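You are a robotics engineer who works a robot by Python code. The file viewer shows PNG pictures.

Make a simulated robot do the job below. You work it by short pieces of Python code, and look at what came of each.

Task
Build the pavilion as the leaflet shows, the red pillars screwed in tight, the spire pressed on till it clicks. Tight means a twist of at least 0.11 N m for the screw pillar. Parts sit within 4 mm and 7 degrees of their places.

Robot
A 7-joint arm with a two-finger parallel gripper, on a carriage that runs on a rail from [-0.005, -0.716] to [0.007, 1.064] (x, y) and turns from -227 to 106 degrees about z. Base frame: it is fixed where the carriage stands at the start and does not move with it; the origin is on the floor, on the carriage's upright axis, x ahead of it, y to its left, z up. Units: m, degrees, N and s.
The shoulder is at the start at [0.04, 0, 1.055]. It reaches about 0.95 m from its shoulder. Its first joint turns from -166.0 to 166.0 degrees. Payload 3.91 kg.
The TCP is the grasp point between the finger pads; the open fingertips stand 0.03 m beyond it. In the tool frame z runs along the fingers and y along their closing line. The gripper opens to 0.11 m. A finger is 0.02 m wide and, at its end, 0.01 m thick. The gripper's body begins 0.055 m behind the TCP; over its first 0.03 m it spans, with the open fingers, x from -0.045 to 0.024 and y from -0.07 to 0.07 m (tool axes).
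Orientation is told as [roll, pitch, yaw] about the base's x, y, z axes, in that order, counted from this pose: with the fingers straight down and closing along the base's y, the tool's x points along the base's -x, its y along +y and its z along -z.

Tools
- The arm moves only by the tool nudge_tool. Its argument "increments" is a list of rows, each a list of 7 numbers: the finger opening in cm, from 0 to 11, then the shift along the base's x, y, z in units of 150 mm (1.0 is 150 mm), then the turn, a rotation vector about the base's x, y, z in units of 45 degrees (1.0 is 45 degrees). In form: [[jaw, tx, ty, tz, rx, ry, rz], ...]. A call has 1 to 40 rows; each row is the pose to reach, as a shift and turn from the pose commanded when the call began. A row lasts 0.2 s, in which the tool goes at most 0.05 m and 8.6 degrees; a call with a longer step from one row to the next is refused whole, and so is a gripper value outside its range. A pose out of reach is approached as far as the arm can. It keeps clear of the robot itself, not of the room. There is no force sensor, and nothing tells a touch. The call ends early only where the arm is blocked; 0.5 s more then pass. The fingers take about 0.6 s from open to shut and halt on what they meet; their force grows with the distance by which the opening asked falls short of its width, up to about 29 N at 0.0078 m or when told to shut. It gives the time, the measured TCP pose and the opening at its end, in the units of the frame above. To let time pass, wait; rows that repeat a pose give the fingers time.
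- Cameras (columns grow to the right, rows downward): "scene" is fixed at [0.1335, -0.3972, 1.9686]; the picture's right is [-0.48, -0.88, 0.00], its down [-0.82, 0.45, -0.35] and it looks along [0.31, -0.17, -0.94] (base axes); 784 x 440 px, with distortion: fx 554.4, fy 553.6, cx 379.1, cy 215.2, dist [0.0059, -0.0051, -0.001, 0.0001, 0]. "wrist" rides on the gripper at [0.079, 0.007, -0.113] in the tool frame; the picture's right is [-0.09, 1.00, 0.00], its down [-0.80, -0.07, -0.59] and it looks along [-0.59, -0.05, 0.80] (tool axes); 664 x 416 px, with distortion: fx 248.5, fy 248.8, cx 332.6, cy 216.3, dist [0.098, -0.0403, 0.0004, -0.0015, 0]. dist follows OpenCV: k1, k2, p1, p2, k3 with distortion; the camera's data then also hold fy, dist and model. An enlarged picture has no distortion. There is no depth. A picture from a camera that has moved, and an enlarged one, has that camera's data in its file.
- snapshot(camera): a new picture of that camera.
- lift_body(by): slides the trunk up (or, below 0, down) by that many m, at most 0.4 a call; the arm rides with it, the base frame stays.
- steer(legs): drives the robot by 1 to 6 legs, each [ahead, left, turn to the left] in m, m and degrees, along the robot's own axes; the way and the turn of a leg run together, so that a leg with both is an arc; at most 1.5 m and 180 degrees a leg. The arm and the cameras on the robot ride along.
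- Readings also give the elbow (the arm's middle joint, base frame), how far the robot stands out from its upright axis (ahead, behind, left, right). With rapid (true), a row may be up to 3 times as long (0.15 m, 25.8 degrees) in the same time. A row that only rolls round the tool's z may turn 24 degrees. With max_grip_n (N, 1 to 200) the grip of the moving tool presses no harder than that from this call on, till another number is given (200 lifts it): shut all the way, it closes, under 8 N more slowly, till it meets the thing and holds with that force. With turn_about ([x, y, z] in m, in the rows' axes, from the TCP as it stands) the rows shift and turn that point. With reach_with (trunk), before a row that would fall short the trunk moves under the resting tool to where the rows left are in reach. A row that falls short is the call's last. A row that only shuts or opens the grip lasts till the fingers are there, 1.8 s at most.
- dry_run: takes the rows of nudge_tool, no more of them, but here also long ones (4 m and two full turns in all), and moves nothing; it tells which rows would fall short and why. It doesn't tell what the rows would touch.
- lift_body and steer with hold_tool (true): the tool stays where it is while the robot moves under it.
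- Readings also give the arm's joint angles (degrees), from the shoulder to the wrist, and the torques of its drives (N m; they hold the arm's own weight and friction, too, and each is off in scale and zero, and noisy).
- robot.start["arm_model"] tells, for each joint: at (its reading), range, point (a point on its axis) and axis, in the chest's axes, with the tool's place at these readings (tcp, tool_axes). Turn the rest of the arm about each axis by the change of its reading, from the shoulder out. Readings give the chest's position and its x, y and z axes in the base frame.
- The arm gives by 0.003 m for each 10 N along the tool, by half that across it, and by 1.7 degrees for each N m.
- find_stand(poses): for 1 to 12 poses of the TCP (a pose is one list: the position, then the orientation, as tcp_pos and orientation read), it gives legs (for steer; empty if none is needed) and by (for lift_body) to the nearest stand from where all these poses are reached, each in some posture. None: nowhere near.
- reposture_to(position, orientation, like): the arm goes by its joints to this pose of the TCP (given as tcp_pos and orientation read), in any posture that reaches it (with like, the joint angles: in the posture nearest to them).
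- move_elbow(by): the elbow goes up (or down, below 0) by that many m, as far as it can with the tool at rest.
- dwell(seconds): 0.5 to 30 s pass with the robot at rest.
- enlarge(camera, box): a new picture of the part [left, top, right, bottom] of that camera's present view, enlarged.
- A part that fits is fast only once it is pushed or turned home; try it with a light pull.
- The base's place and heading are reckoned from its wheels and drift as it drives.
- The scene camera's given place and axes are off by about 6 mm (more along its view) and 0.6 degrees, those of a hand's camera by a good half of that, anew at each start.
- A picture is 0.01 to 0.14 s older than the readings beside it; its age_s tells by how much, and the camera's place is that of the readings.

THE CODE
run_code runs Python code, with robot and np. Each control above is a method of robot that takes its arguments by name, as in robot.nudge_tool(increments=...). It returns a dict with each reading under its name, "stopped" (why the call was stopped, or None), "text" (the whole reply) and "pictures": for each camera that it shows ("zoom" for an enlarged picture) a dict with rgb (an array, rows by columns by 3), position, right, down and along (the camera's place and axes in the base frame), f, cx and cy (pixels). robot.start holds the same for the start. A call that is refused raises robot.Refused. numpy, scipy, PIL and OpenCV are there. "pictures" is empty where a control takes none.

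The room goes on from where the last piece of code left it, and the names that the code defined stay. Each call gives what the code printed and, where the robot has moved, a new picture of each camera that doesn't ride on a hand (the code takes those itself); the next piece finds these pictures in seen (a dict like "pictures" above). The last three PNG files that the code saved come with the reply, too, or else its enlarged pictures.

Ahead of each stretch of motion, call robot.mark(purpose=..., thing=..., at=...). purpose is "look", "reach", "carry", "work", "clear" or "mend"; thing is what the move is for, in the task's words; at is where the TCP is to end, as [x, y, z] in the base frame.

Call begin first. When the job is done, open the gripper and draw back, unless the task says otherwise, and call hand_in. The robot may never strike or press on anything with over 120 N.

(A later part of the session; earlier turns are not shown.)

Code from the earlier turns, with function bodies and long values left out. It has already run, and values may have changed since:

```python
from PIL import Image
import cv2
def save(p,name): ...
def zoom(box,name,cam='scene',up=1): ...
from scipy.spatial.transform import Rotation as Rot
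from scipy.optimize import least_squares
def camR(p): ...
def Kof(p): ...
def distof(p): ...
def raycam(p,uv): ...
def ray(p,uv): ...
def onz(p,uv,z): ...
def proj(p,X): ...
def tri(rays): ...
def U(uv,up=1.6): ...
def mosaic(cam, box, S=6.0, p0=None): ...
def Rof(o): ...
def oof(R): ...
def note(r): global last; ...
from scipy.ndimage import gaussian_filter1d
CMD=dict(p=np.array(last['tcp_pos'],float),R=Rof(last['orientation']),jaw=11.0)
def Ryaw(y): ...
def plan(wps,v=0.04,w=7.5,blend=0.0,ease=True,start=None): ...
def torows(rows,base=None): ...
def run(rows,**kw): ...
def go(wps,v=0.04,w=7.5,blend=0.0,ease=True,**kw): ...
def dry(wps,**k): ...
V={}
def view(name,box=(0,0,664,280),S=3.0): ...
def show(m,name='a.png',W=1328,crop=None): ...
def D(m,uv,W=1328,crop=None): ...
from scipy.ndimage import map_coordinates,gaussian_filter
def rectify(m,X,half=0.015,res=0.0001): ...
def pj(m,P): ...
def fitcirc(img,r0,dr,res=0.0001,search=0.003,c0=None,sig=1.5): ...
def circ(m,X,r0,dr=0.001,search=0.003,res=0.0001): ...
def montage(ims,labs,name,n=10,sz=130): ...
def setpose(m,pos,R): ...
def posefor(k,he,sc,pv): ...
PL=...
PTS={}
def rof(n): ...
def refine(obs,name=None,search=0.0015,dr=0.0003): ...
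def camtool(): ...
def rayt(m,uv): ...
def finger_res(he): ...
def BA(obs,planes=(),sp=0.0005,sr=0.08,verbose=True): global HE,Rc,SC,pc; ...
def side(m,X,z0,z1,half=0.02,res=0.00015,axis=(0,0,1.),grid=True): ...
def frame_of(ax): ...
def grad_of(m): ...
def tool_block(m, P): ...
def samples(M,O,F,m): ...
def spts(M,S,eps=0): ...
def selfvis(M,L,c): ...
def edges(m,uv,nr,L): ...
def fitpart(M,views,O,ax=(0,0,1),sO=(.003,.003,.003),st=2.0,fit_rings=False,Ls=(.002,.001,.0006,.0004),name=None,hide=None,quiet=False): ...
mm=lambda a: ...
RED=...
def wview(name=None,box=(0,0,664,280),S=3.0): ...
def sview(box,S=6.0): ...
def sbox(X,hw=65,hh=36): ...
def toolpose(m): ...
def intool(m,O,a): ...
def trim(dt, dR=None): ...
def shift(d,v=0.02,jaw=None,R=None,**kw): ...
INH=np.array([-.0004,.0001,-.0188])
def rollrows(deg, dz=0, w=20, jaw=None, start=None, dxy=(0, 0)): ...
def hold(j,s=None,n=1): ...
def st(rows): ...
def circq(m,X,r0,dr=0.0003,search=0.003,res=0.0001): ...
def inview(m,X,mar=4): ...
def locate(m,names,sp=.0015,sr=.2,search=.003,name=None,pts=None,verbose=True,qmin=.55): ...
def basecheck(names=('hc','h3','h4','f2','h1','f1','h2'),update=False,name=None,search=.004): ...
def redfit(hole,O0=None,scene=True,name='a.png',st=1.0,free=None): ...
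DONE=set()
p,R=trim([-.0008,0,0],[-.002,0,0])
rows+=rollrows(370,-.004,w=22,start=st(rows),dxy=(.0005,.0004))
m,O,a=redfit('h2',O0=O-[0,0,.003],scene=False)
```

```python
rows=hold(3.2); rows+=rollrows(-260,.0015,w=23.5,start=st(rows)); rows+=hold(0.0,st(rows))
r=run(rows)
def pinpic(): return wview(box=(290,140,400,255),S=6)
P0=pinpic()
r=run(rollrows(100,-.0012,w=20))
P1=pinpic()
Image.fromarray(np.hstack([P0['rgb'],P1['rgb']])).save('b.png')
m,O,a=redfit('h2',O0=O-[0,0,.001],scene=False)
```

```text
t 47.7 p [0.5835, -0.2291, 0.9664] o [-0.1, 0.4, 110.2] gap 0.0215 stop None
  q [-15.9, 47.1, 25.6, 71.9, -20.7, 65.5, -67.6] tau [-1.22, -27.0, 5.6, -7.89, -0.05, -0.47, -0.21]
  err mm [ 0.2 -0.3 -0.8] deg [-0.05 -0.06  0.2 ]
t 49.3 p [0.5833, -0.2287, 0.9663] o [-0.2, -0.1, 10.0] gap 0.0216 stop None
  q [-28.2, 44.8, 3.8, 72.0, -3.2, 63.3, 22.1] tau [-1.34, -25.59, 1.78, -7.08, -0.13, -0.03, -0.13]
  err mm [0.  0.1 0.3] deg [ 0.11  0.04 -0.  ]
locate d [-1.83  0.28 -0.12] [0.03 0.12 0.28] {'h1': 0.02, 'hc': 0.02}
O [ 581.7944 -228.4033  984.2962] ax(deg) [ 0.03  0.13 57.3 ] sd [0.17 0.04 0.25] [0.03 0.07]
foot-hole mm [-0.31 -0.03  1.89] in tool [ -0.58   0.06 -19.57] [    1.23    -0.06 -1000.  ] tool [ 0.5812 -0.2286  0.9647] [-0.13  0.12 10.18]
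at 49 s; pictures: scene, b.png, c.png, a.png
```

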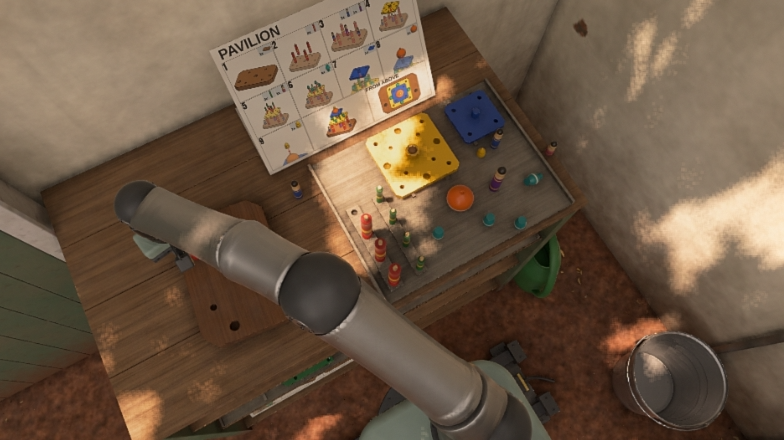

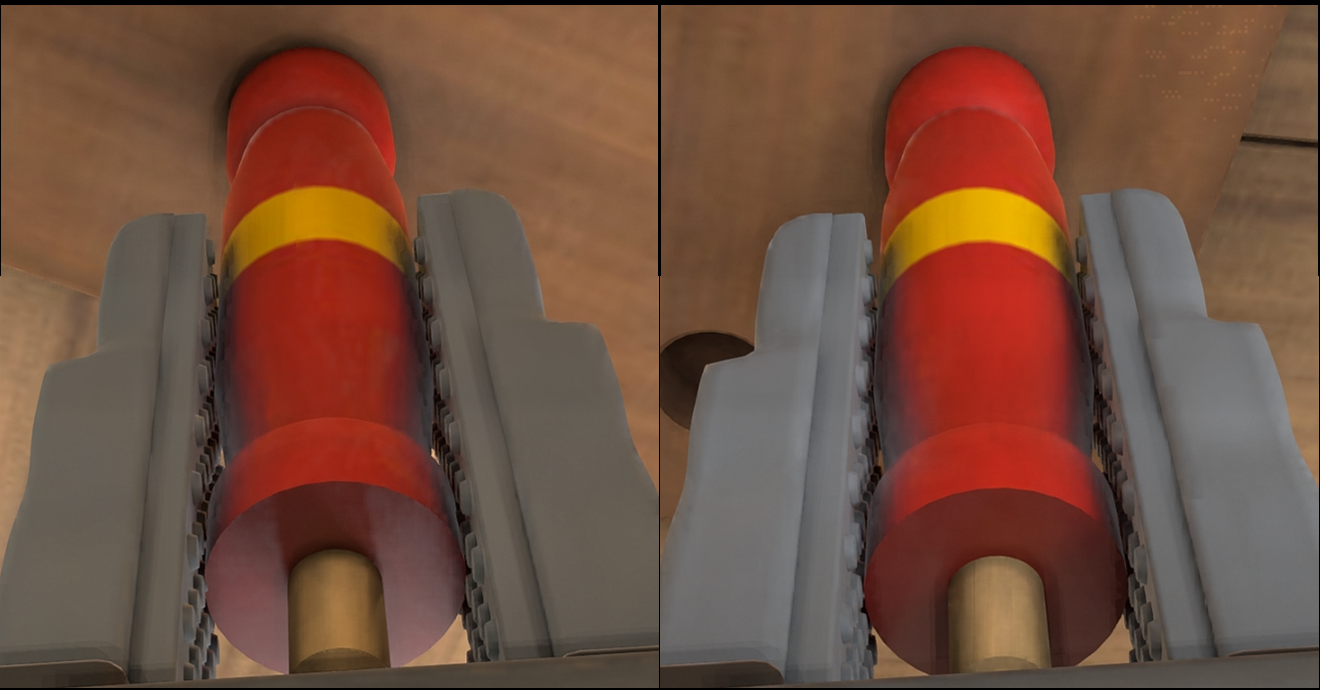

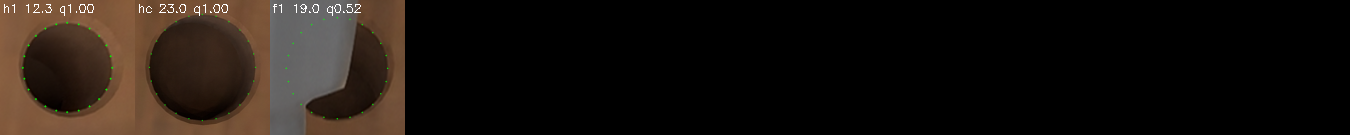

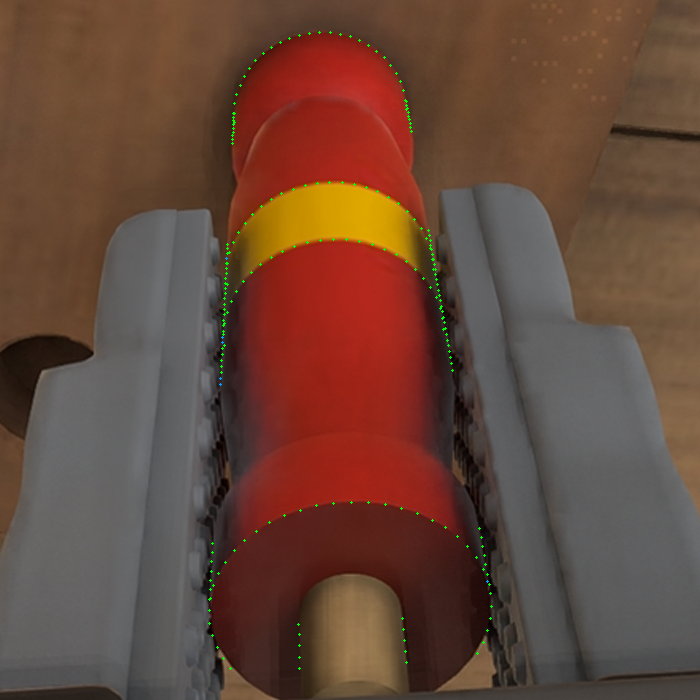

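```python
def unwrap(m,O,a,h0,h1,r,half=65,world=False):
    F=frame_of(a); c=F.T@(m['position']-O); phi=np.arctan2(c[1],c[0])
    th=phi+np.radians(np.arange(-half,half,.5)); hs=np.arange(h1,h0,-.0001)
    L=np.stack(np.broadcast_arrays(r*np.cos(th)[None],r*np.sin(th)[None],hs[:,None]),-1)
    uv=pj(m,O+L.reshape(-1,3)@F.T).reshape(len(hs),len(th),2).astype(np.float32)
    return cv2.remap(m['rgb'],uv[...,0],uv[...,1],cv2.INTER_CUBIC),np.degrees(phi)
def hp(im,s0=1.5,s1=10):
    g=np.log(im.astype(np.float32).mean(-1)+5); return gaussian_filter(g,s0)-gaussian_filter(g,s1)
def grain(m,O0=None):
    p,R=toolpose(m); O,a,_=fitpart(RED,[m],p+R@INH if O0 is None else O0,sO=(.002,.002,.002),st=.5,Ls=(.003,.002,.001,.0006,.0004),quiet=True)
    print('in tool',np.round(intool(m,O,a)[0]*1000,2))
    parts=[unwrap(m,O,a,.002,.0105,.004)[0],unwrap(m,O,a,-.0082,-.0008,.011)[0],unwrap(m,O,a,-.0405,-.026,.0109)[0],unwrap(m,O,a,-.053,-.0425,.0109)[0]]
    return np.vstack([hp(x) for x in parts]),np.vstack(parts)
g0,c0=grain(P0); g1,c1=grain(P1)
vis=lambda g:np.repeat(np.clip(128+g*5000,0,255).astype(np.uint8)[...,None],3,-1)
show(np.hstack([c0,c1,vis(g0),vis(g1)]),'a.png',W=1400)
```

```text
in tool [ -1.07   0.07 -18.04]
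in tool [ -0.56   0.08 -19.62]
at 49 s; pictures: a.png
```

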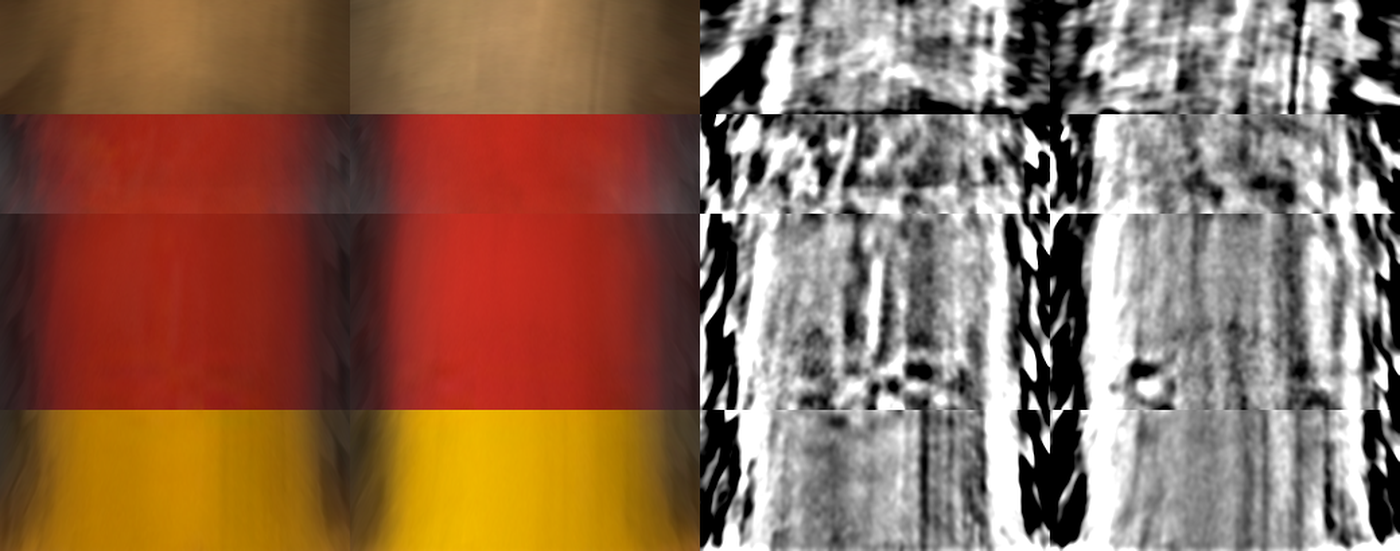

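```python
rows=hold(0.0); rows+=rollrows(25,-.0003,w=8,start=st(rows))
r=run(rows,max_grip_n=22)
P2=pinpic(); g2,c2=grain(P2)
show(np.hstack([c1,c2,vis(g1),vis(g2)]),'a.png',W=1400)
def slip(ga,gb,rows_=(slice(0,85),slice(160,300),slice(305,410))):
    out=[]
    for rs in rows_:
        pa=ga[rs,45:215].mean(0); pb=gb[rs,45:215].mean(0)
        pa=pa-gaussian_filter1d(pa,4); pb=pb-gaussian_filter1d(pb,4); sc=[]
        for s in range(-120,121):
            x,y=(pa[:len(pa)-s],pb[s:]) if s>=0 else (pa[-s:],pb[:s]); sc.append(np.corrcoef(x,y)[0,1]*np.sqrt(len(x)/len(pa)))
        sc=np.array(sc); out.append(sc)
    tot=np.mean(out,0); print('slip deg',[( (o.argmax()-120)/2, round(o.max(),2)) for o in out+[tot]])
slip(g1,g2); slip(g0,g1)
ms=basecheck()
```

```text
t 50.7 p [0.5832, -0.2287, 0.9663] o [-0.1, 0.0, -14.5] gap 0.0213 stop None
  q [-31.3, 44.7, -1.6, 72.1, 1.1, 63.2, 43.9] tau [-1.44, -26.28, 0.66, -8.29, 0.17, 0.0, 0.03]
  err mm [-0.1  0.1  0.6] deg [0.19 0.2  0.5 ]
in tool [ -1.18   0.1  -19.04]
slip deg [(np.float64(0.5), np.float64(0.51)), (np.float64(-58.5), np.float64(0.42)), (np.float64(-33.5), np.float64(0.37)), (np.float64(0.0), np.float64(0.31))]
slip deg [(np.float64(-10.0), np.float64(0.51)), (np.float64(-26.0), np.float64(0.31)), (np.float64(20.0), np.float64(0.51)), (np.float64(-58.5), np.float64(0.23))]
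h3 [0.12 0.04]; f2 [0.13 0.06]; 
turn -0.01 centre shift [0.12 0.04] res 0.01
at 51 s; pictures: scene, a.png
```

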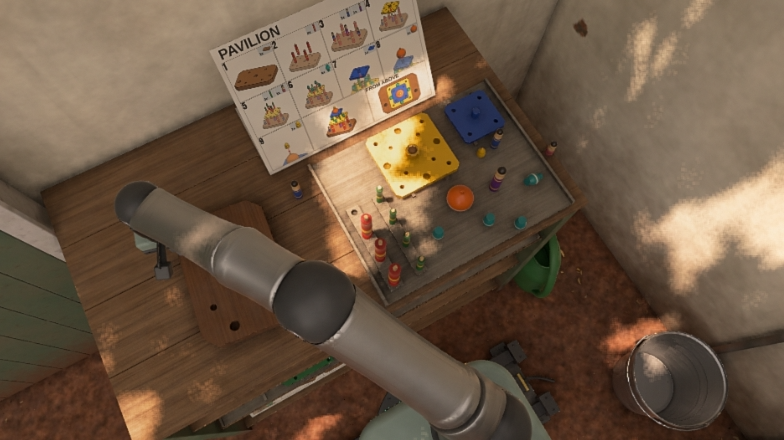

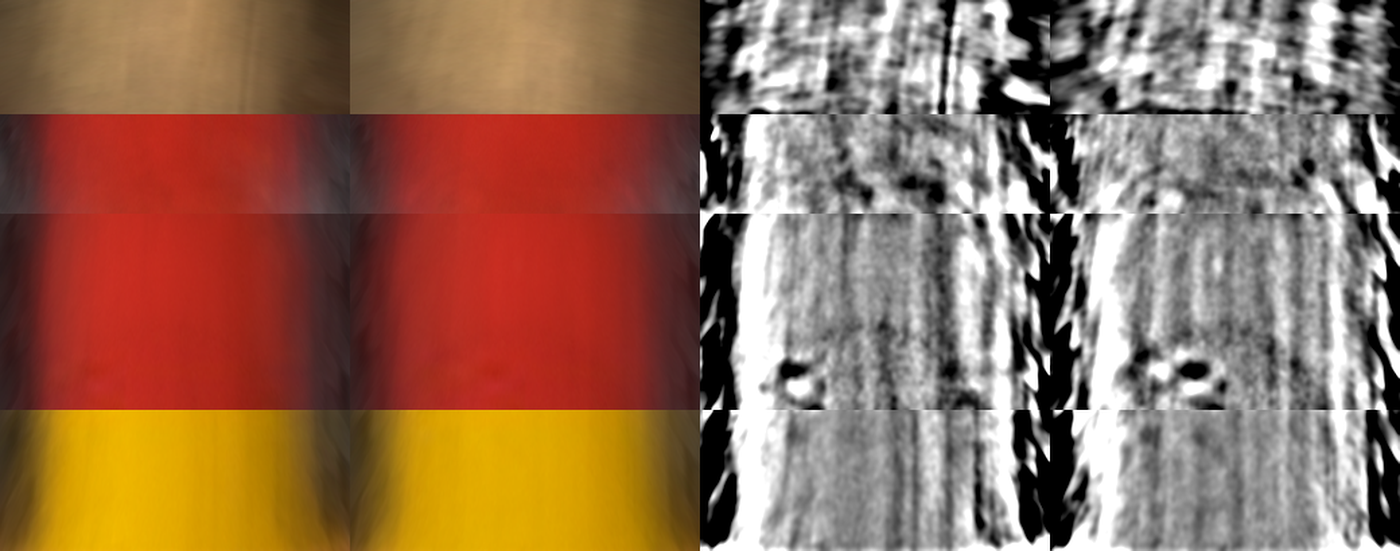

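```python
DONE.add('h2')
RP={}
for n,x in [('r2',.4552),('r3',.3993),('r4',.3434)]:
    RP[n]=fitpart(RED,[V['A'],V['S']],[x,-.5507,.9726],sO=(.003,.003,.001),st=.3,Ls=(.003,.002,.001,.0006,.0004))[0]
def leave_and_reach(tgt,yaw,jaw_open=4.0,jaw=4.0,zup=1.045,zdown=None,thing='red pillar',prev='red pillar',via=()):
    robot.mark(purpose='clear',thing=prev,at=[float(CMD['p'][0]),float(CMD['p'][1]),zup])
    p=CMD['p'].copy(); rows=hold(jaw_open); rows+=plan([([p[0],p[1],zup],None,None)],v=.035,start=st(rows)); run(rows)
def yawof(R): return oof(R)[2]
def pick_red(n,z=.955):
    t=RP[n]; p=CMD['p'].copy(); y0=yawof(CMD['R'])
    robot.mark(purpose='clear',thing='red pillar',at=[float(p[0]),float(p[1]),1.045])
    run(hold(4.0))
    robot.mark(purpose='reach',thing='red pillar',at=[float(t[0]),float(t[1]),z])
    Rg=Rot.from_rotvec(np.radians([0.3,0.1,0])).as_matrix()@Ryaw(168)
    if y0>100: y0-=360
    ym=(y0+168)/2; mid=(np.array([p[0],p[1],1.06])+[t[0],t[1],1.06])/2
    wps=[([p[0],p[1],1.045],None,4.0,.035),(mid,Ryaw(ym),None),([t[0],t[1],1.04],Rg,None),([t[0],t[1],z],None,None,.03)]
    go(wps,w=8.3,blend=.7)
    m=wview(box=(220,90,440,265),S=6)
    O,a,_=fitpart(RED,[m],t,sO=(.002,.002,.001),st=.3,name='a.png',Ls=(.003,.002,.001,.0006,.0004))
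    ot,at=intool(m,O,a); print('in tool',np.round(ot*1000,2),np.round(at*1000,1)); return ot,at
ot,at=pick_red('r2')
```

```text
O [ 455.2236 -550.8317  972.6763] ax(deg) [ 0.01  0.02 57.3 ] sd [0.05 0.04 0.07] [0.05 0.05]
O [ 399.2386 -550.554   972.668 ] ax(deg) [ 0.01  0.06 57.3 ] sd [0.03 0.04 0.05] [0.04 0.04]
O [ 343.2267 -550.2247  972.651 ] ax(deg) [-0.03  0.04 57.3 ] sd [0.05 0.04 0.07] [0.05 0.05]
t 51.2 p [0.5832, -0.2286, 0.9663] o [0.1, -0.1, -14.9] gap 0.0402 stop None
  q [-31.4, 44.7, -1.7, 72.1, 1.2, 63.2, 44.3] tau [-1.2, -26.14, 0.36, -8.17, -0.07, 0.06, -0.18]
  err mm [-0.1  0.2  0.6] deg [0.36 0.05 0.1 ]
t 57.6 p [0.4539, -0.5518, 0.9544] o [-0.4, -0.2, 168.0] gap 0.0402 stop None
  q [21.1, 19.3, 23.6, 120.7, -10.6, 42.1, -159.0] tau [-1.08, -15.92, 2.73, -6.09, -0.04, -0.08, -0.19]
  err mm [-1.3 -1.  -0.6] deg [ 0.13  0.01 -0.  ]
O [ 454.3222 -550.8819  971.6736] ax(deg) [-0.07 -0.08 57.3 ] sd [0.08 0.02 0.11] [0.02 0.04]
in tool [  0.39  -0.01 -18.7 ] [   -6.2    -6.6 -1000. ]
at 58 s; pictures: scene, a.png
```

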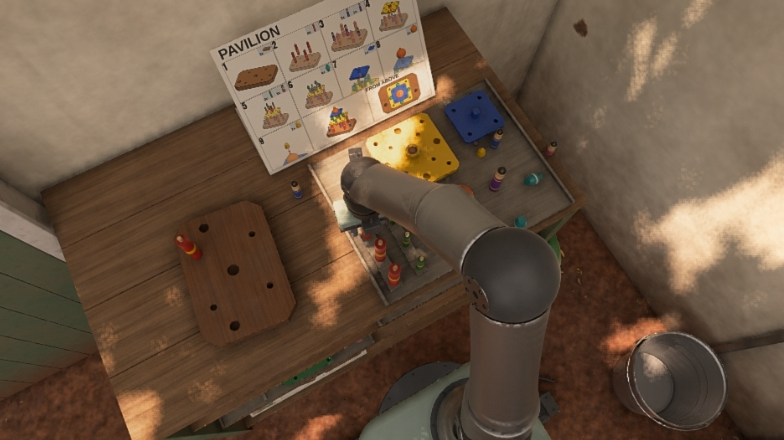

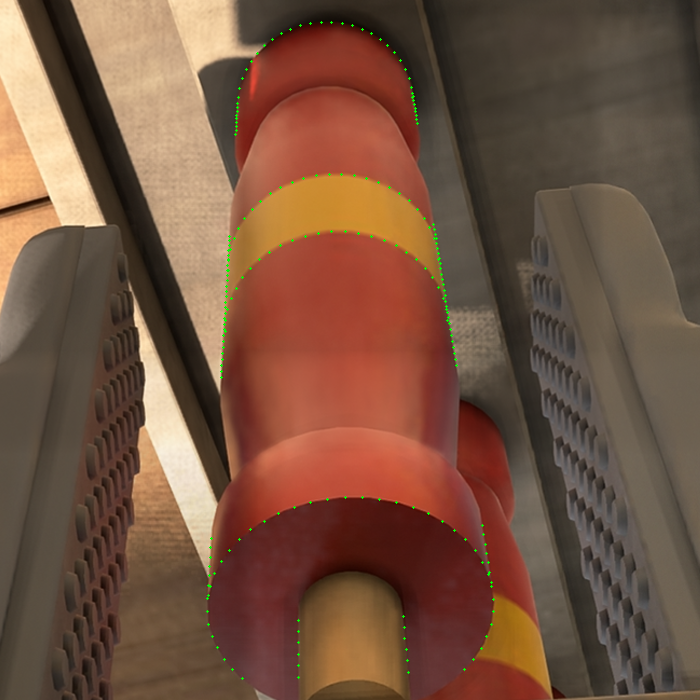

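```python
def close_on(ot,at,grip=14,jmid=None,zt=0.0):
    c=ot+at*((zt-ot[2])/at[2])
    p,R=trim([c[0],c[1],0],[at[1],-at[0],0])
    return run([(p,R,jmid if jmid is not None else CMD['jaw']*.8),(p,R,0.0)],max_grip_n=grip)
def az(X): return np.degrees(np.arctan2(X[1]+.546,X[0]-.036))
OFF=np.array([.0012,-.0003,.0014])
def carry_red(h,lift=.045):
    t=PTS[h]; robot.mark(purpose='carry',thing='red pillar',at=[float(t[0]),float(t[1]),0.975])
    p=CMD['p'].copy(); Rg=Rot.from_rotvec(np.radians([-0.2,0,0])).as_matrix()@Ryaw(az(t)+190)
    e=t+OFF+[0,0,.077+.018]
    wps=[(p+[0,0,.022],None,0,0.02),([p[0],p[1]+.015,p[2]+lift],None,0),([e[0],e[1]-.004,p[2]+lift+.002],Rg,0),(e,None,0,0.015)]
    go(wps,blend=.7)
    return redfit(h)
close_on(ot,at)
m,O,a=carry_red('h3')
```

```text
t 58.9 p [0.4559, -0.5518, 0.9548] o [0.0, 0.1, 168.0] gap 0.0211 stop None
  q [20.7, 19.2, 23.3, 120.8, -11.3, 42.0, -158.3] tau [-0.87, -15.86, 2.79, -6.07, -0.03, -0.04, -0.23]
  err mm [ 0.2 -0.8 -0.2] deg [0.12 0.07 0.  ]
t 62.0 p [0.4674, -0.2151, 0.9821] o [0.1, -0.1, -132.5] gap 0.0213 stop None
  q [-8.1, 37.6, 42.5, 93.9, -28.6, 59.9, -168.3] tau [-0.87, -21.95, 6.8, -6.64, -0.05, -0.07, -0.18]
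  err mm [-0.8 -0.2 -1. ] deg [ 0.06 -0.01 -0.05]
locate d [ 0.12  0.21 -0.08] [ 0.02 -0.03  0.12] {'h1': 0.01, 'h4': 0.01, 'hc': 0.01}
O [ 467.5513 -213.8998 1000.422 ] ax(deg) [ 0.08  0.14 57.3 ] sd [0.06 0.07 0.12] [0.04 0.04]
foot-hole mm [ 0.41  0.49 18.02] in tool [  0.09   0.06 -18.34] [    0.48     1.56 -1000.  ] tool [ 0.4674 -0.214   0.9821] [   0.13   -0.13 -132.59]
at 62 s; pictures: scene, c.png, a.png
```

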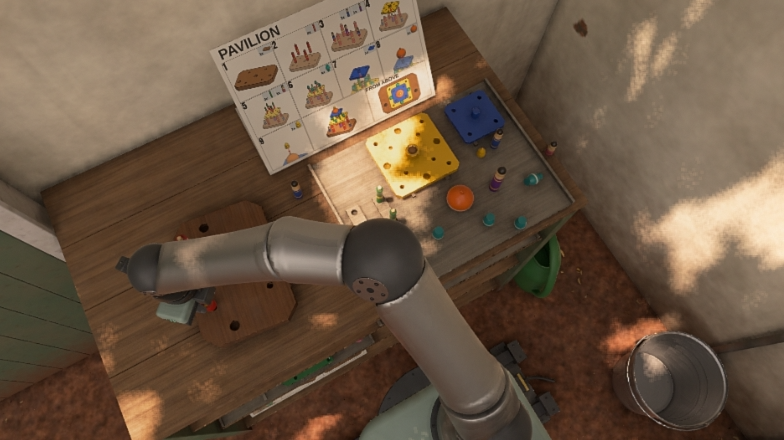

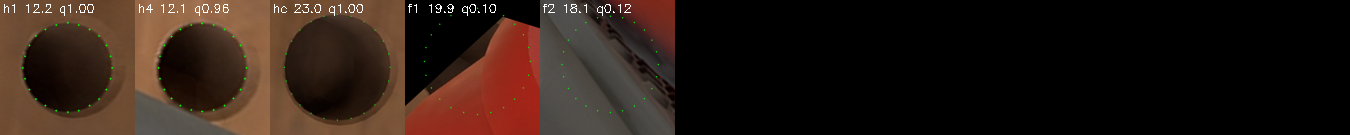

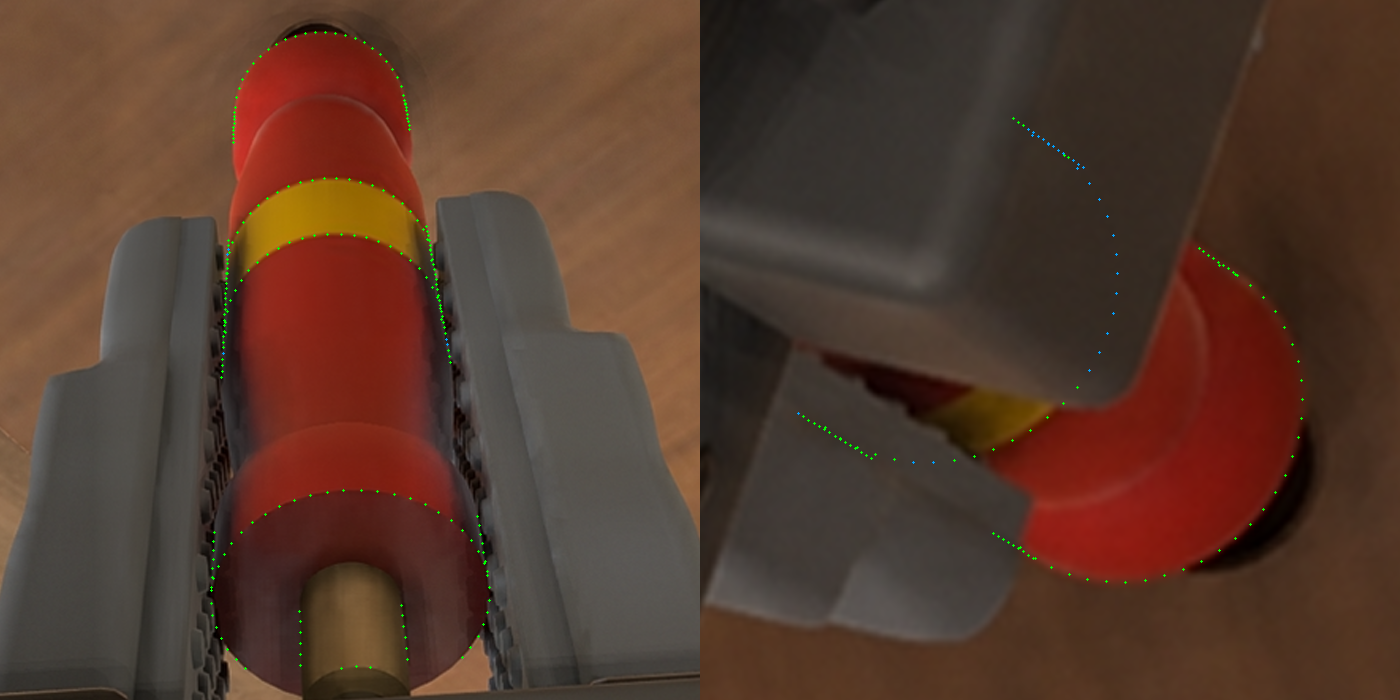

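```python
def start_screw(h,O,a,deg=370):
    t=PTS[h]; robot.mark(purpose='work',thing='red pillar',at=[float(t[0]),float(t[1]),0.965])
    d=O-a*.09575-t; c=(O-a*.05-t)
    rows=plan([(CMD['p']+[-d[0],-d[1],-.003],None,0),(CMD['p']+[-d[0],-d[1],.008-d[2]],None,0)],v=.005)
    rows+=rollrows(deg,-.0026,w=22,start=st(rows))
    t_=robot.dry_run(increments=torows(rows))['text']; print(t_); assert t_.startswith('every')
    run(rows)
    return redfit(h,scene=False)
m,O,a=start_screw('h3',O,a)
```

```text
every row is in reach
t 66.8 p [0.4671, -0.2174, 0.9714] o [-0.1, 0.1, -142.4] gap 0.0213 stop None
  q [-66.2, 37.6, -40.6, 94.8, 28.1, 58.1, 158.3] tau [-0.66, -19.14, -5.28, -5.81, -0.25, -0.05, -0.18]
  err mm [-0.7 -2.   1. ] deg [ 0.34 -0.02  0.05]
locate d [ 0.11  0.8  -0.07] [-0.03 -0.09  0.08] {'h1': 0.01, 'h4': 0.01, 'hc': 0.02}
O [ 466.9618 -214.8821  989.5055] ax(deg) [-0.05 -0.14 57.3 ] sd [0.11 0.09 0.19] [0.04 0.05]
foot-hole mm [ 0.03 -0.02  7.1 ] in tool [ -0.02   0.04 -18.38] [   -0.63     0.14 -1000.  ] tool [ 0.467  -0.2148  0.9711] [  -0.07    0.09 -142.22]
at 67 s; pictures: scene, c.png, a.png
```

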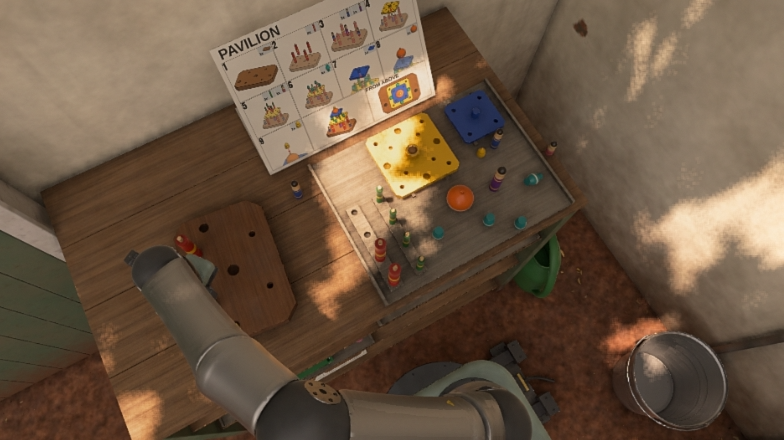

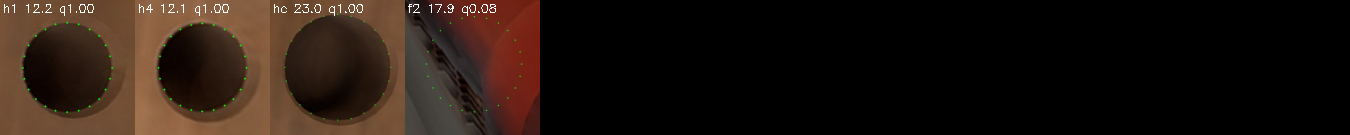

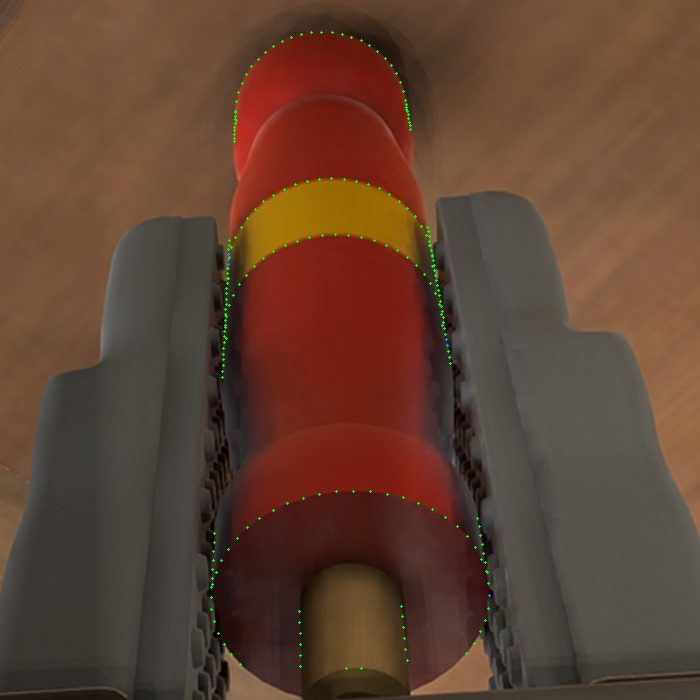

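```python
def restroke(h,grip,deg=370,back=370,O0=None,slow_end=False):
    rows=hold(3.2); rows+=rollrows(-back,.0015,w=23.5,start=st(rows)); run(rows)
    m=wview(box=(280,130,410,255),S=6); p,R=toolpose(m)
    O,a,_=fitpart(RED,[m],p+R@INH,sO=(.002,.002,.002),st=.5,Ls=(.003,.002,.001,.0006,.0004),quiet=True); ot,at=intool(m,O,a); print('in tool',np.round(ot*1000,2),np.round(at*1000,1))
    c=ot+at*((.01-ot[2])/at[2]); assert np.hypot(*c[:2])<.003
    p,R=trim([.7*c[0],.7*c[1],0]); back_=CMD['p']-p
    rows=[(p,R,0.0)]
    if slow_end:
        rows+=rollrows(deg-60,-.004,w=22,start=st(rows),dxy=back_[:2]*.7); rows+=rollrows(60,-.0004,w=14,start=st(rows))
    else: rows+=rollrows(deg,-.0045,w=22,start=st(rows),dxy=back_[:2]*.7)
    r=run(rows,max_grip_n=grip); return r
restroke('h3',14)
m,O,a=redfit('h3',scene=False)
restroke('h3',22,deg=375,slow_end=True)
m,O,a=redfit('h3',scene=False)
ms=basecheck(('hc','h4','h1','f1','f2'))
```

```text
t 71.2 p [0.4689, -0.2163, 0.9722] o [0.2, -0.3, -132.3] gap 0.0323 stop None
  q [-8.2, 38.4, 42.2, 94.5, -29.5, 58.9, -168.0] tau [-0.87, -21.09, 6.96, -7.12, 0.03, 0.03, -0.18]
  err mm [ 1.1 -0.9  0.3] deg [-0.16  0.05  0.15]
in tool [ -0.56  -0.34 -18.25] [   -6.1     4.5 -1000. ]
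t 76.2 p [0.4671, -0.2162, 0.969] o [-0.2, -0.1, -142.7] gap 0.0211 stop None
  q [-66.4, 38.1, -40.8, 94.8, 28.5, 58.1, 158.5] tau [-0.32, -18.87, -5.77, -6.66, -0.06, -0.74, -0.16]
  err mm [-0.6 -0.8  1.6] deg [ 0.3   0.2  -0.25]
locate d [0.14 1.18 0.44] [-0.08 -0.06  0.04] {'h1': 0.01, 'h4': 0.01, 'hc': 0.03}
O [ 467.0761 -214.8022  986.5387] ax(deg) [ 0.01 -0.1  57.3 ] sd [0.11 0.08 0.19] [0.04 0.05]
foot-hole mm [ 0.05 -0.01  4.13] in tool [  0.09   0.07 -18.4 ] [   -2.01     0.61 -1000.  ] tool [ 0.4669 -0.2148  0.9681] [  -0.05   -0.06 -142.68]
t 80.5 p [0.4672, -0.2167, 0.9691] o [0.2, -0.1, -132.2] gap 0.0324 stop None
  q [-7.2, 38.9, 43.6, 94.9, -30.6, 58.8, -167.2] tau [-0.77, -20.83, 7.25, -6.98, 0.03, 0.05, -0.18]
  err mm [-0.5 -1.3  0.2] deg [-0.01 -0.08  0.25]
in tool [  0.29  -0.14 -18.27] [   -4.      3.2 -1000. ]
t 86.1 p [0.4678, -0.2165, 0.9659] o [0.0, 0.0, -147.5] gap 0.0208 stop None
  q [-67.4, 38.9, -42.3, 95.1, 29.9, 57.9, 162.2] tau [-1.12, -19.52, -4.91, -5.71, 0.11, -0.03, -0.02]
  err mm [ 0.1 -1.2  1.4] deg [ 0.2  -0.   -0.05]
locate d [ 0.77 -0.15  0.36] [-0.05 -0.04  0.09] {'h1': 0.0, 'h4': 0.01, 'hc': 0.01}
O [ 466.878  -214.7494  983.5326] ax(deg) [-0.08 -0.06 57.3 ] sd [0.14 0.09 0.23] [0.04 0.06]
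foot-hole mm [ 0.   -0.03  1.13] in tool [ -0.18   0.09 -18.69] [   -1.6      1.21 -1000.  ] tool [ 0.467  -0.2146  0.9648] [   0.07    0.01 -147.4 ]
hc [-0.12 -0.15]; h4 [-0.12 -0.22]; h1 [-0.13 -0.16]; f1 [-0.19 -0.08]; f2 [-0.12 -0.25]; 
turn 0.03 centre shift [-0.14 -0.17] res 0.05
at 86 s; pictures: scene, c.png, a.png
```

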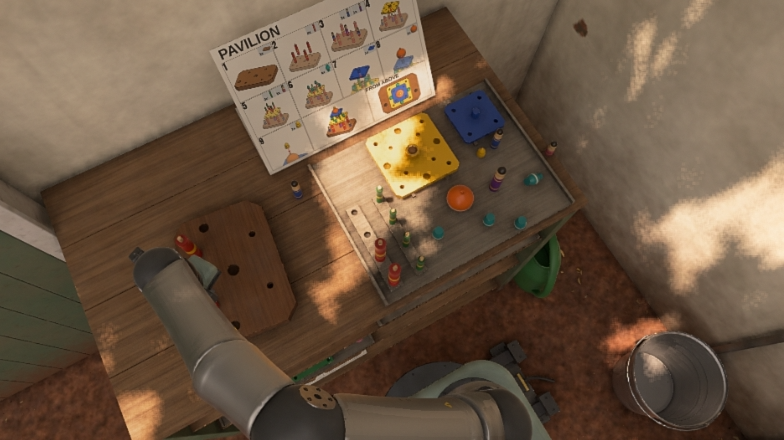

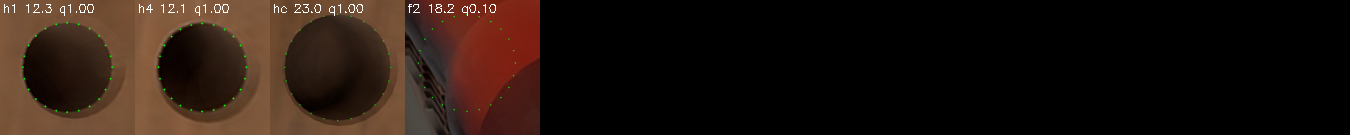

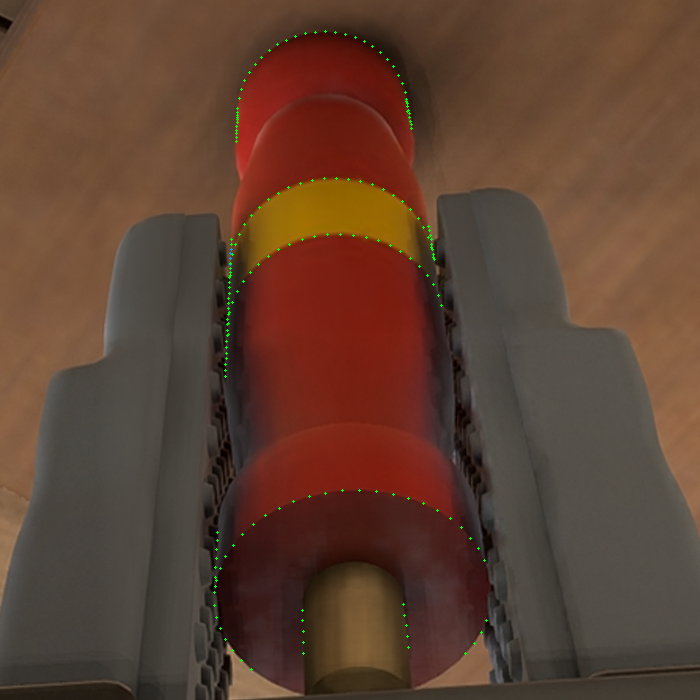

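```python
rows=rollrows(10,0,w=5); print(robot.dry_run(increments=torows(rows))['text'])
P0=pinpic()
r=run(rows)
P1=pinpic(); g0,c0=grain(P0); g1,c1=grain(P1); slip(g0,g1)
show(np.hstack([c0,c1,vis(g0),vis(g1)]),'a.png',W=1400)
```

```text
every row is in reach
t 86.9 p [0.4677, -0.2164, 0.9657] o [-0.1, 0.1, -157.0] gap 0.0213 stop None
  q [-69.9, 40.3, -46.3, 95.2, 33.1, 59.0, 169.5] tau [-0.26, -19.54, -6.31, -5.74, -0.05, -0.18, 0.03]
  err mm [ 0.  -1.1  1.2] deg [ 0.33 -0.05  0.45]
in tool [ -0.15   0.1  -18.78]
in tool [  0.09   0.1  -19.22]
slip deg [(np.float64(0.0), np.float64(0.6)), (np.float64(-9.0), np.float64(0.67)), (np.float64(7.0), np.float64(0.55)), (np.float64(7.0), np.float64(0.42))]
at 87 s; pictures: scene, a.png
```

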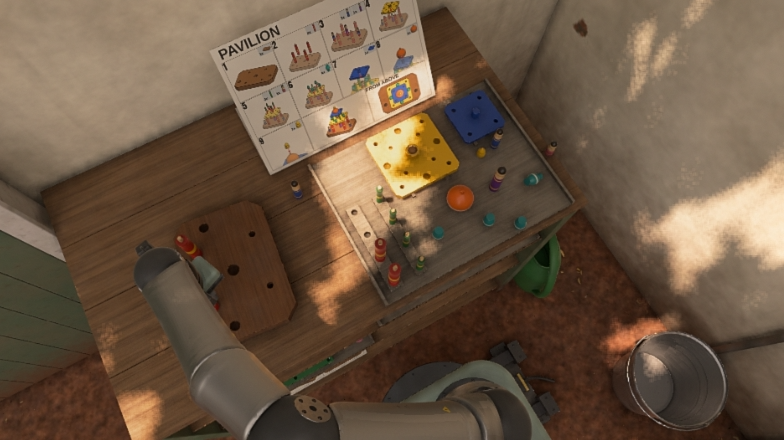

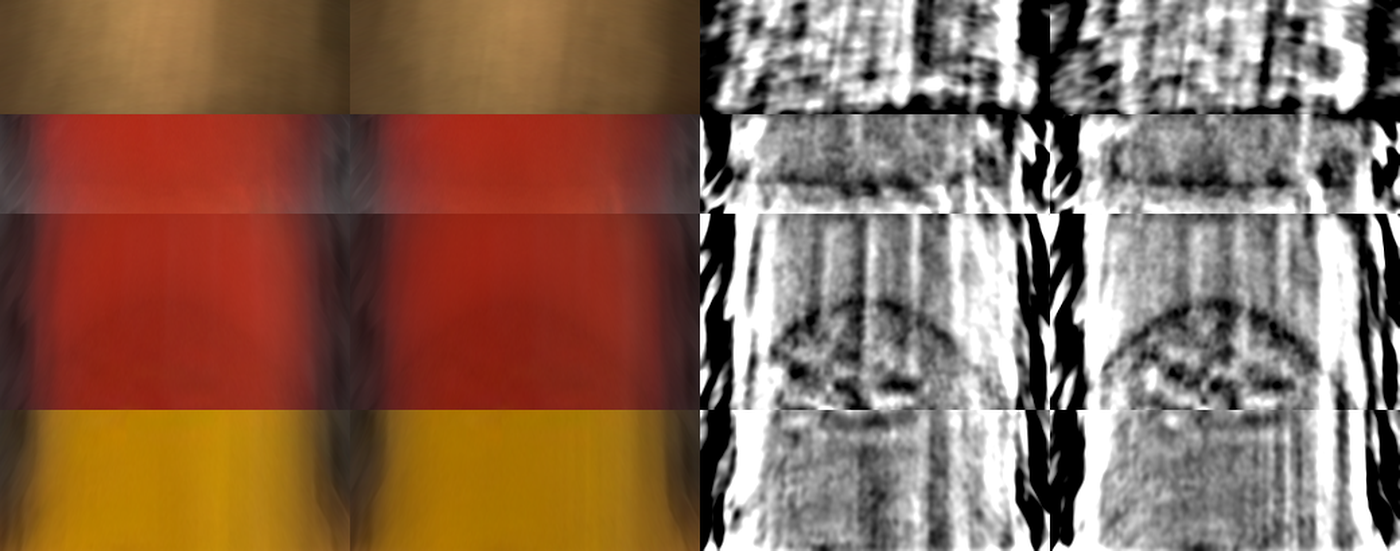

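```python
DONE.add('h3')
def tiltR(rx=0,ry=0): return Rot.from_rotvec(np.radians([rx,ry,0])).as_matrix()
def gotry(wps,ws=(18,8.3),**k):
    for w in ws:
        try: return go(wps,w=w,**k)
        except robot.Refused as e: print('refused',w,e)
    raise RuntimeError
def rolled(R,deg): return R@Rot.from_rotvec([0,0,-np.radians(deg)]).as_matrix()   # deg>0: yaw grows
def pick_red(n,dyaw,z=.955):
    t=RP[n]; p=CMD['p'].copy(); R=CMD['R']
    robot.mark(purpose='clear',thing='red pillar',at=[float(p[0]),float(p[1]),1.045])
    run(hold(4.0))
    robot.mark(purpose='reach',thing='red pillar',at=[float(t[0]),float(t[1]),z])
    mid=(np.array([p[0],p[1],1.06])+[t[0],t[1],1.06])/2
    wps=[([p[0],p[1],1.045],rolled(R,dyaw*.1),4.0,.035),(mid,rolled(R,dyaw*.55),None),([t[0],t[1],1.04],rolled(R,dyaw),None),([t[0],t[1],z],None,None,.03)]
    dry(wps,w=18)
    gotry(wps,blend=.7)
    m=wview(box=(220,90,440,265),S=6)
    O,a,_=fitpart(RED,[m],t,sO=(.002,.002,.001),st=.3,name='a.png',Ls=(.003,.002,.001,.0006,.0004))
    ot,at=intool(m,O,a); print('in tool',np.round(ot*1000,2),np.round(at*1000,1)); return ot,at
ot,at=pick_red('r3',157.5)
```

```text
t 87.6 p [0.4678, -0.2162, 0.9629] o [0.2, 0.1, -157.3] gap 0.0404 stop None
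  q [-69.9, 40.5, -46.4, 95.1, 33.1, 59.1, 169.9] tau [-0.51, -20.79, -5.42, -6.54, 0.02, -0.02, -0.26]
  err mm [ 0.1 -0.9 -1.6] deg [ 0.05 -0.17  0.15]
16 rows; every row is in reach
refused 18 row 4 steps farther than a row can; nothing moved
t 93.0 p [0.3996, -0.5538, 0.9534] o [-0.1, 0.1, 0.0] gap 0.0404 stop None
  q [-35.0, 14.5, -39.0, 130.7, 14.3, 38.9, -14.6] tau [-0.7, -11.1, -0.17, -5.97, 0.05, -0.04, -0.25]
  err mm [ 0.4 -3.2 -1.6] deg [ 0.1   0.1  -0.05]
O [ 400.5691 -550.9342  973.1015] ax(deg) [ 0.16  0.01 57.3 ] sd [0.1  0.01 0.14] [0.02 0.05]
in tool [ -2.04   0.99 -19.26] [   -2.     -1.3 -1000. ]
at 93 s; pictures: scene, a.png
```

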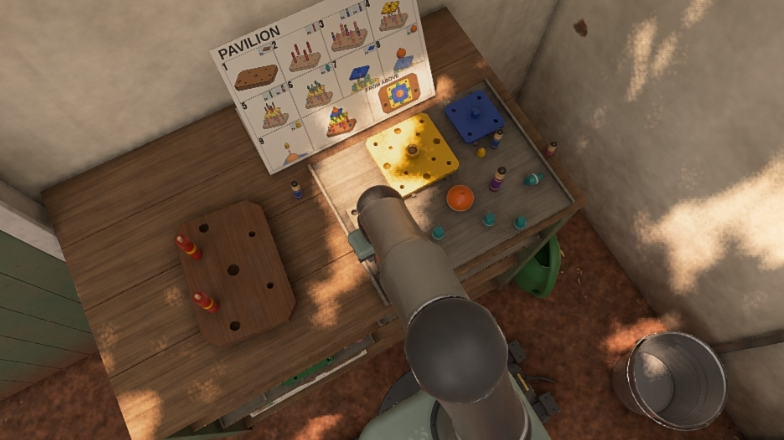

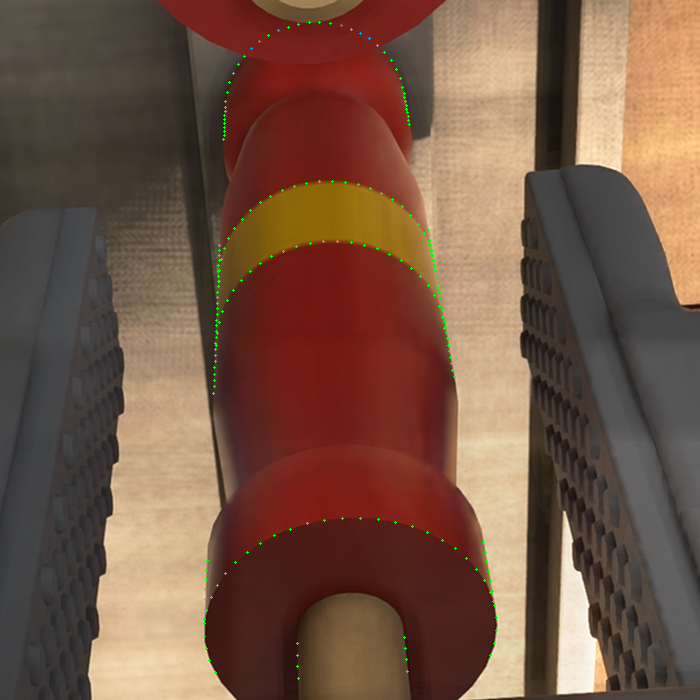

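```python
def carry_red(h,lift=.045,yaw=None):
    t=PTS[h]; robot.mark(purpose='carry',thing='red pillar',at=[float(t[0]),float(t[1]),0.975])
    p=CMD['p'].copy(); y0=yawof(CMD['R']); y1=az(t)+190 if yaw is None else yaw
    if y0<-90: y0+=360
    Rg=tiltR(-.2,0)@Ryaw(y1); e=t+OFF+[0,0,.077+.018]
    a_=np.array([p[0],p[1]+.01,p[2]+lift]); b_=np.array([e[0],e[1],p[2]+lift+.002])
    wps=[(p+[0,0,.022],None,0,0.02),(a_,Ryaw(y0+(y1-y0)*.04),0),((a_+b_)/2,Ryaw((y0+y1)/2),0),(b_,tiltR(-.2,0)@Ryaw(y1-5),0),(e,Rg,0,0.015)]
    dry(wps,w=8.3)
    go(wps,w=8.3,blend=.7)
    return redfit(h)
close_on(ot,at)
m,O,a=carry_red('h1')
```

```text
t 94.3 p [0.4025, -0.5506, 0.9542] o [-0.2, 0.1, 0.0] gap 0.0214 stop None
  q [-35.0, 14.7, -38.9, 130.3, 14.3, 39.1, -14.4] tau [-0.93, -11.85, -0.96, -6.32, -0.06, 0.06, -0.23]
  err mm [ 1.3 -1.1 -0.8] deg [-0.07 -0.02 -0.05]
30 rows; every row is in reach
t 100.7 p [0.5708, -0.344, 0.9831] o [0.2, 0.0, -149.2] gap 0.0214 stop None
  q [2.6, 38.9, 35.5, 87.8, -24.9, 61.2, -172.2] tau [-1.22, -22.59, 6.49, -7.6, -0.01, 0.05, -0.22]
  err mm [ 1.5 -0.   0. ] deg [ 0.03 -0.1  -0.02]
locate d [ 0.19  0.45 -0.25] [ 0.07 -0.01 -0.04] {'h4': 0.01, 'hc': 0.0, 'f1': 0.0, 'f2': 0.0}
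O [ 569.5431 -342.3855 1001.5238] ax(deg) [-0.25  0.03 57.3 ] sd [0.06 0.04 0.1 ] [0.03 0.04]
foot-hole mm [ 1.83  1.24 19.12] in tool [  0.35   0.06 -18.73] [   -2.12     1.47 -1000.  ] tool [ 0.5693 -0.3426  0.9828] [   0.23    0.08 -149.22]
at 101 s; pictures: scene, c.png, a.png
```

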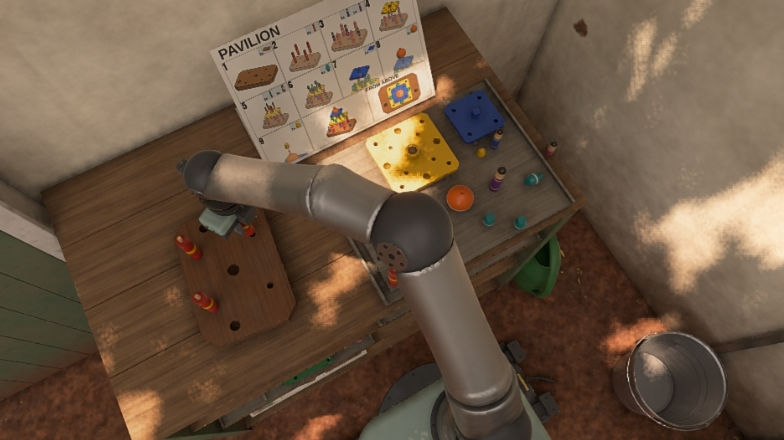

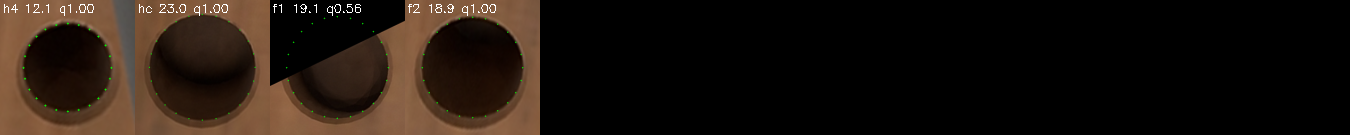

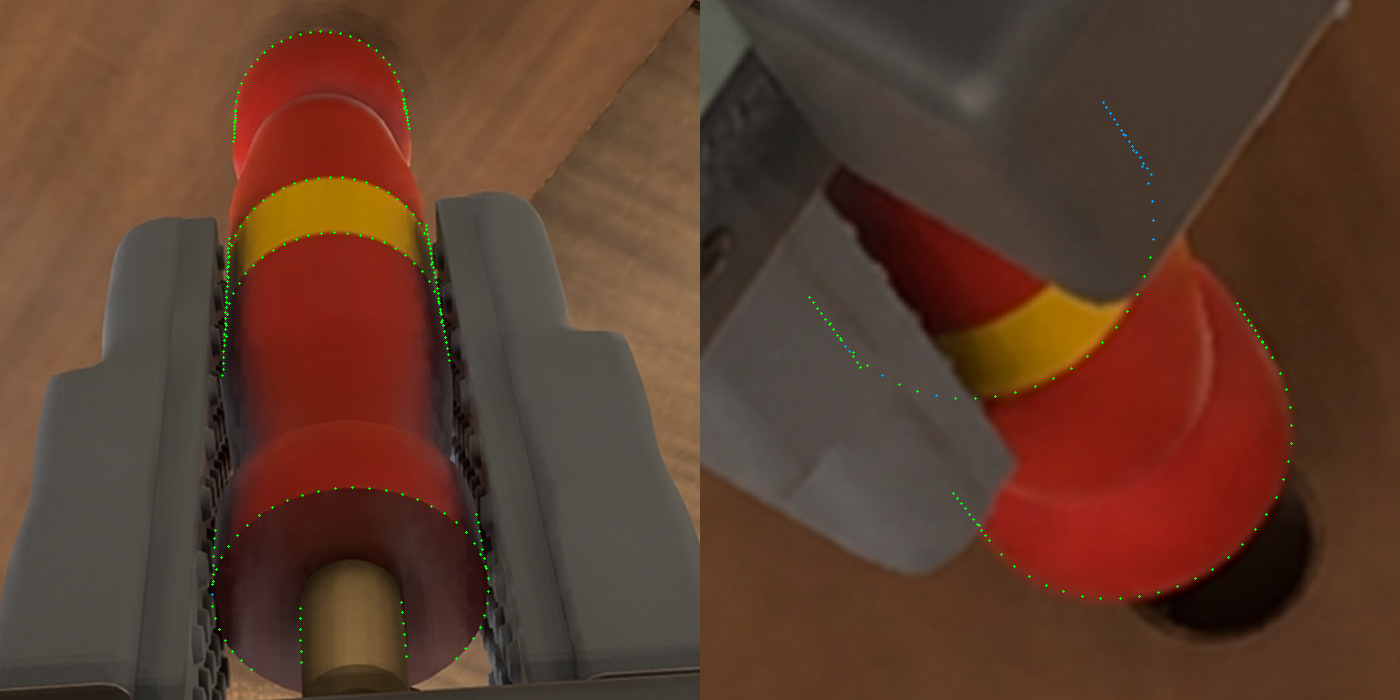

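```python
m,O,a=start_screw('h1',O,a,deg=376)
```

```text
every row is in reach
t 105.8 p [0.5664, -0.3456, 0.97] o [-0.2, 0.1, -165.2] gap 0.0214 stop None
  q [-52.5, 44.0, -48.4, 89.2, 35.7, 63.1, 160.5] tau [-1.36, -20.11, -4.97, -6.09, 0.2, -0.25, -0.18]
  err mm [-1.1 -0.4  0.7] deg [ 0.42 -0.05 -0.02]
locate d [1.03 1.13 0.4 ] [ 0.11 -0.25  0.59] {'hc': 0.04, 'f1': 0.03}
O [ 567.9159 -343.9791  989.5929] ax(deg) [-0.17 -0.11 57.3 ] sd [0.13 0.04 0.2 ] [0.03 0.06]
foot-hole mm [ 0.07 -0.13  7.19] in tool [  0.49   0.06 -19.11] [    0.69    -1.03 -1000.  ] tool [ 0.5675 -0.344   0.9705] [  -0.12    0.23 -164.86]
at 106 s; pictures: scene, c.png, a.png
```

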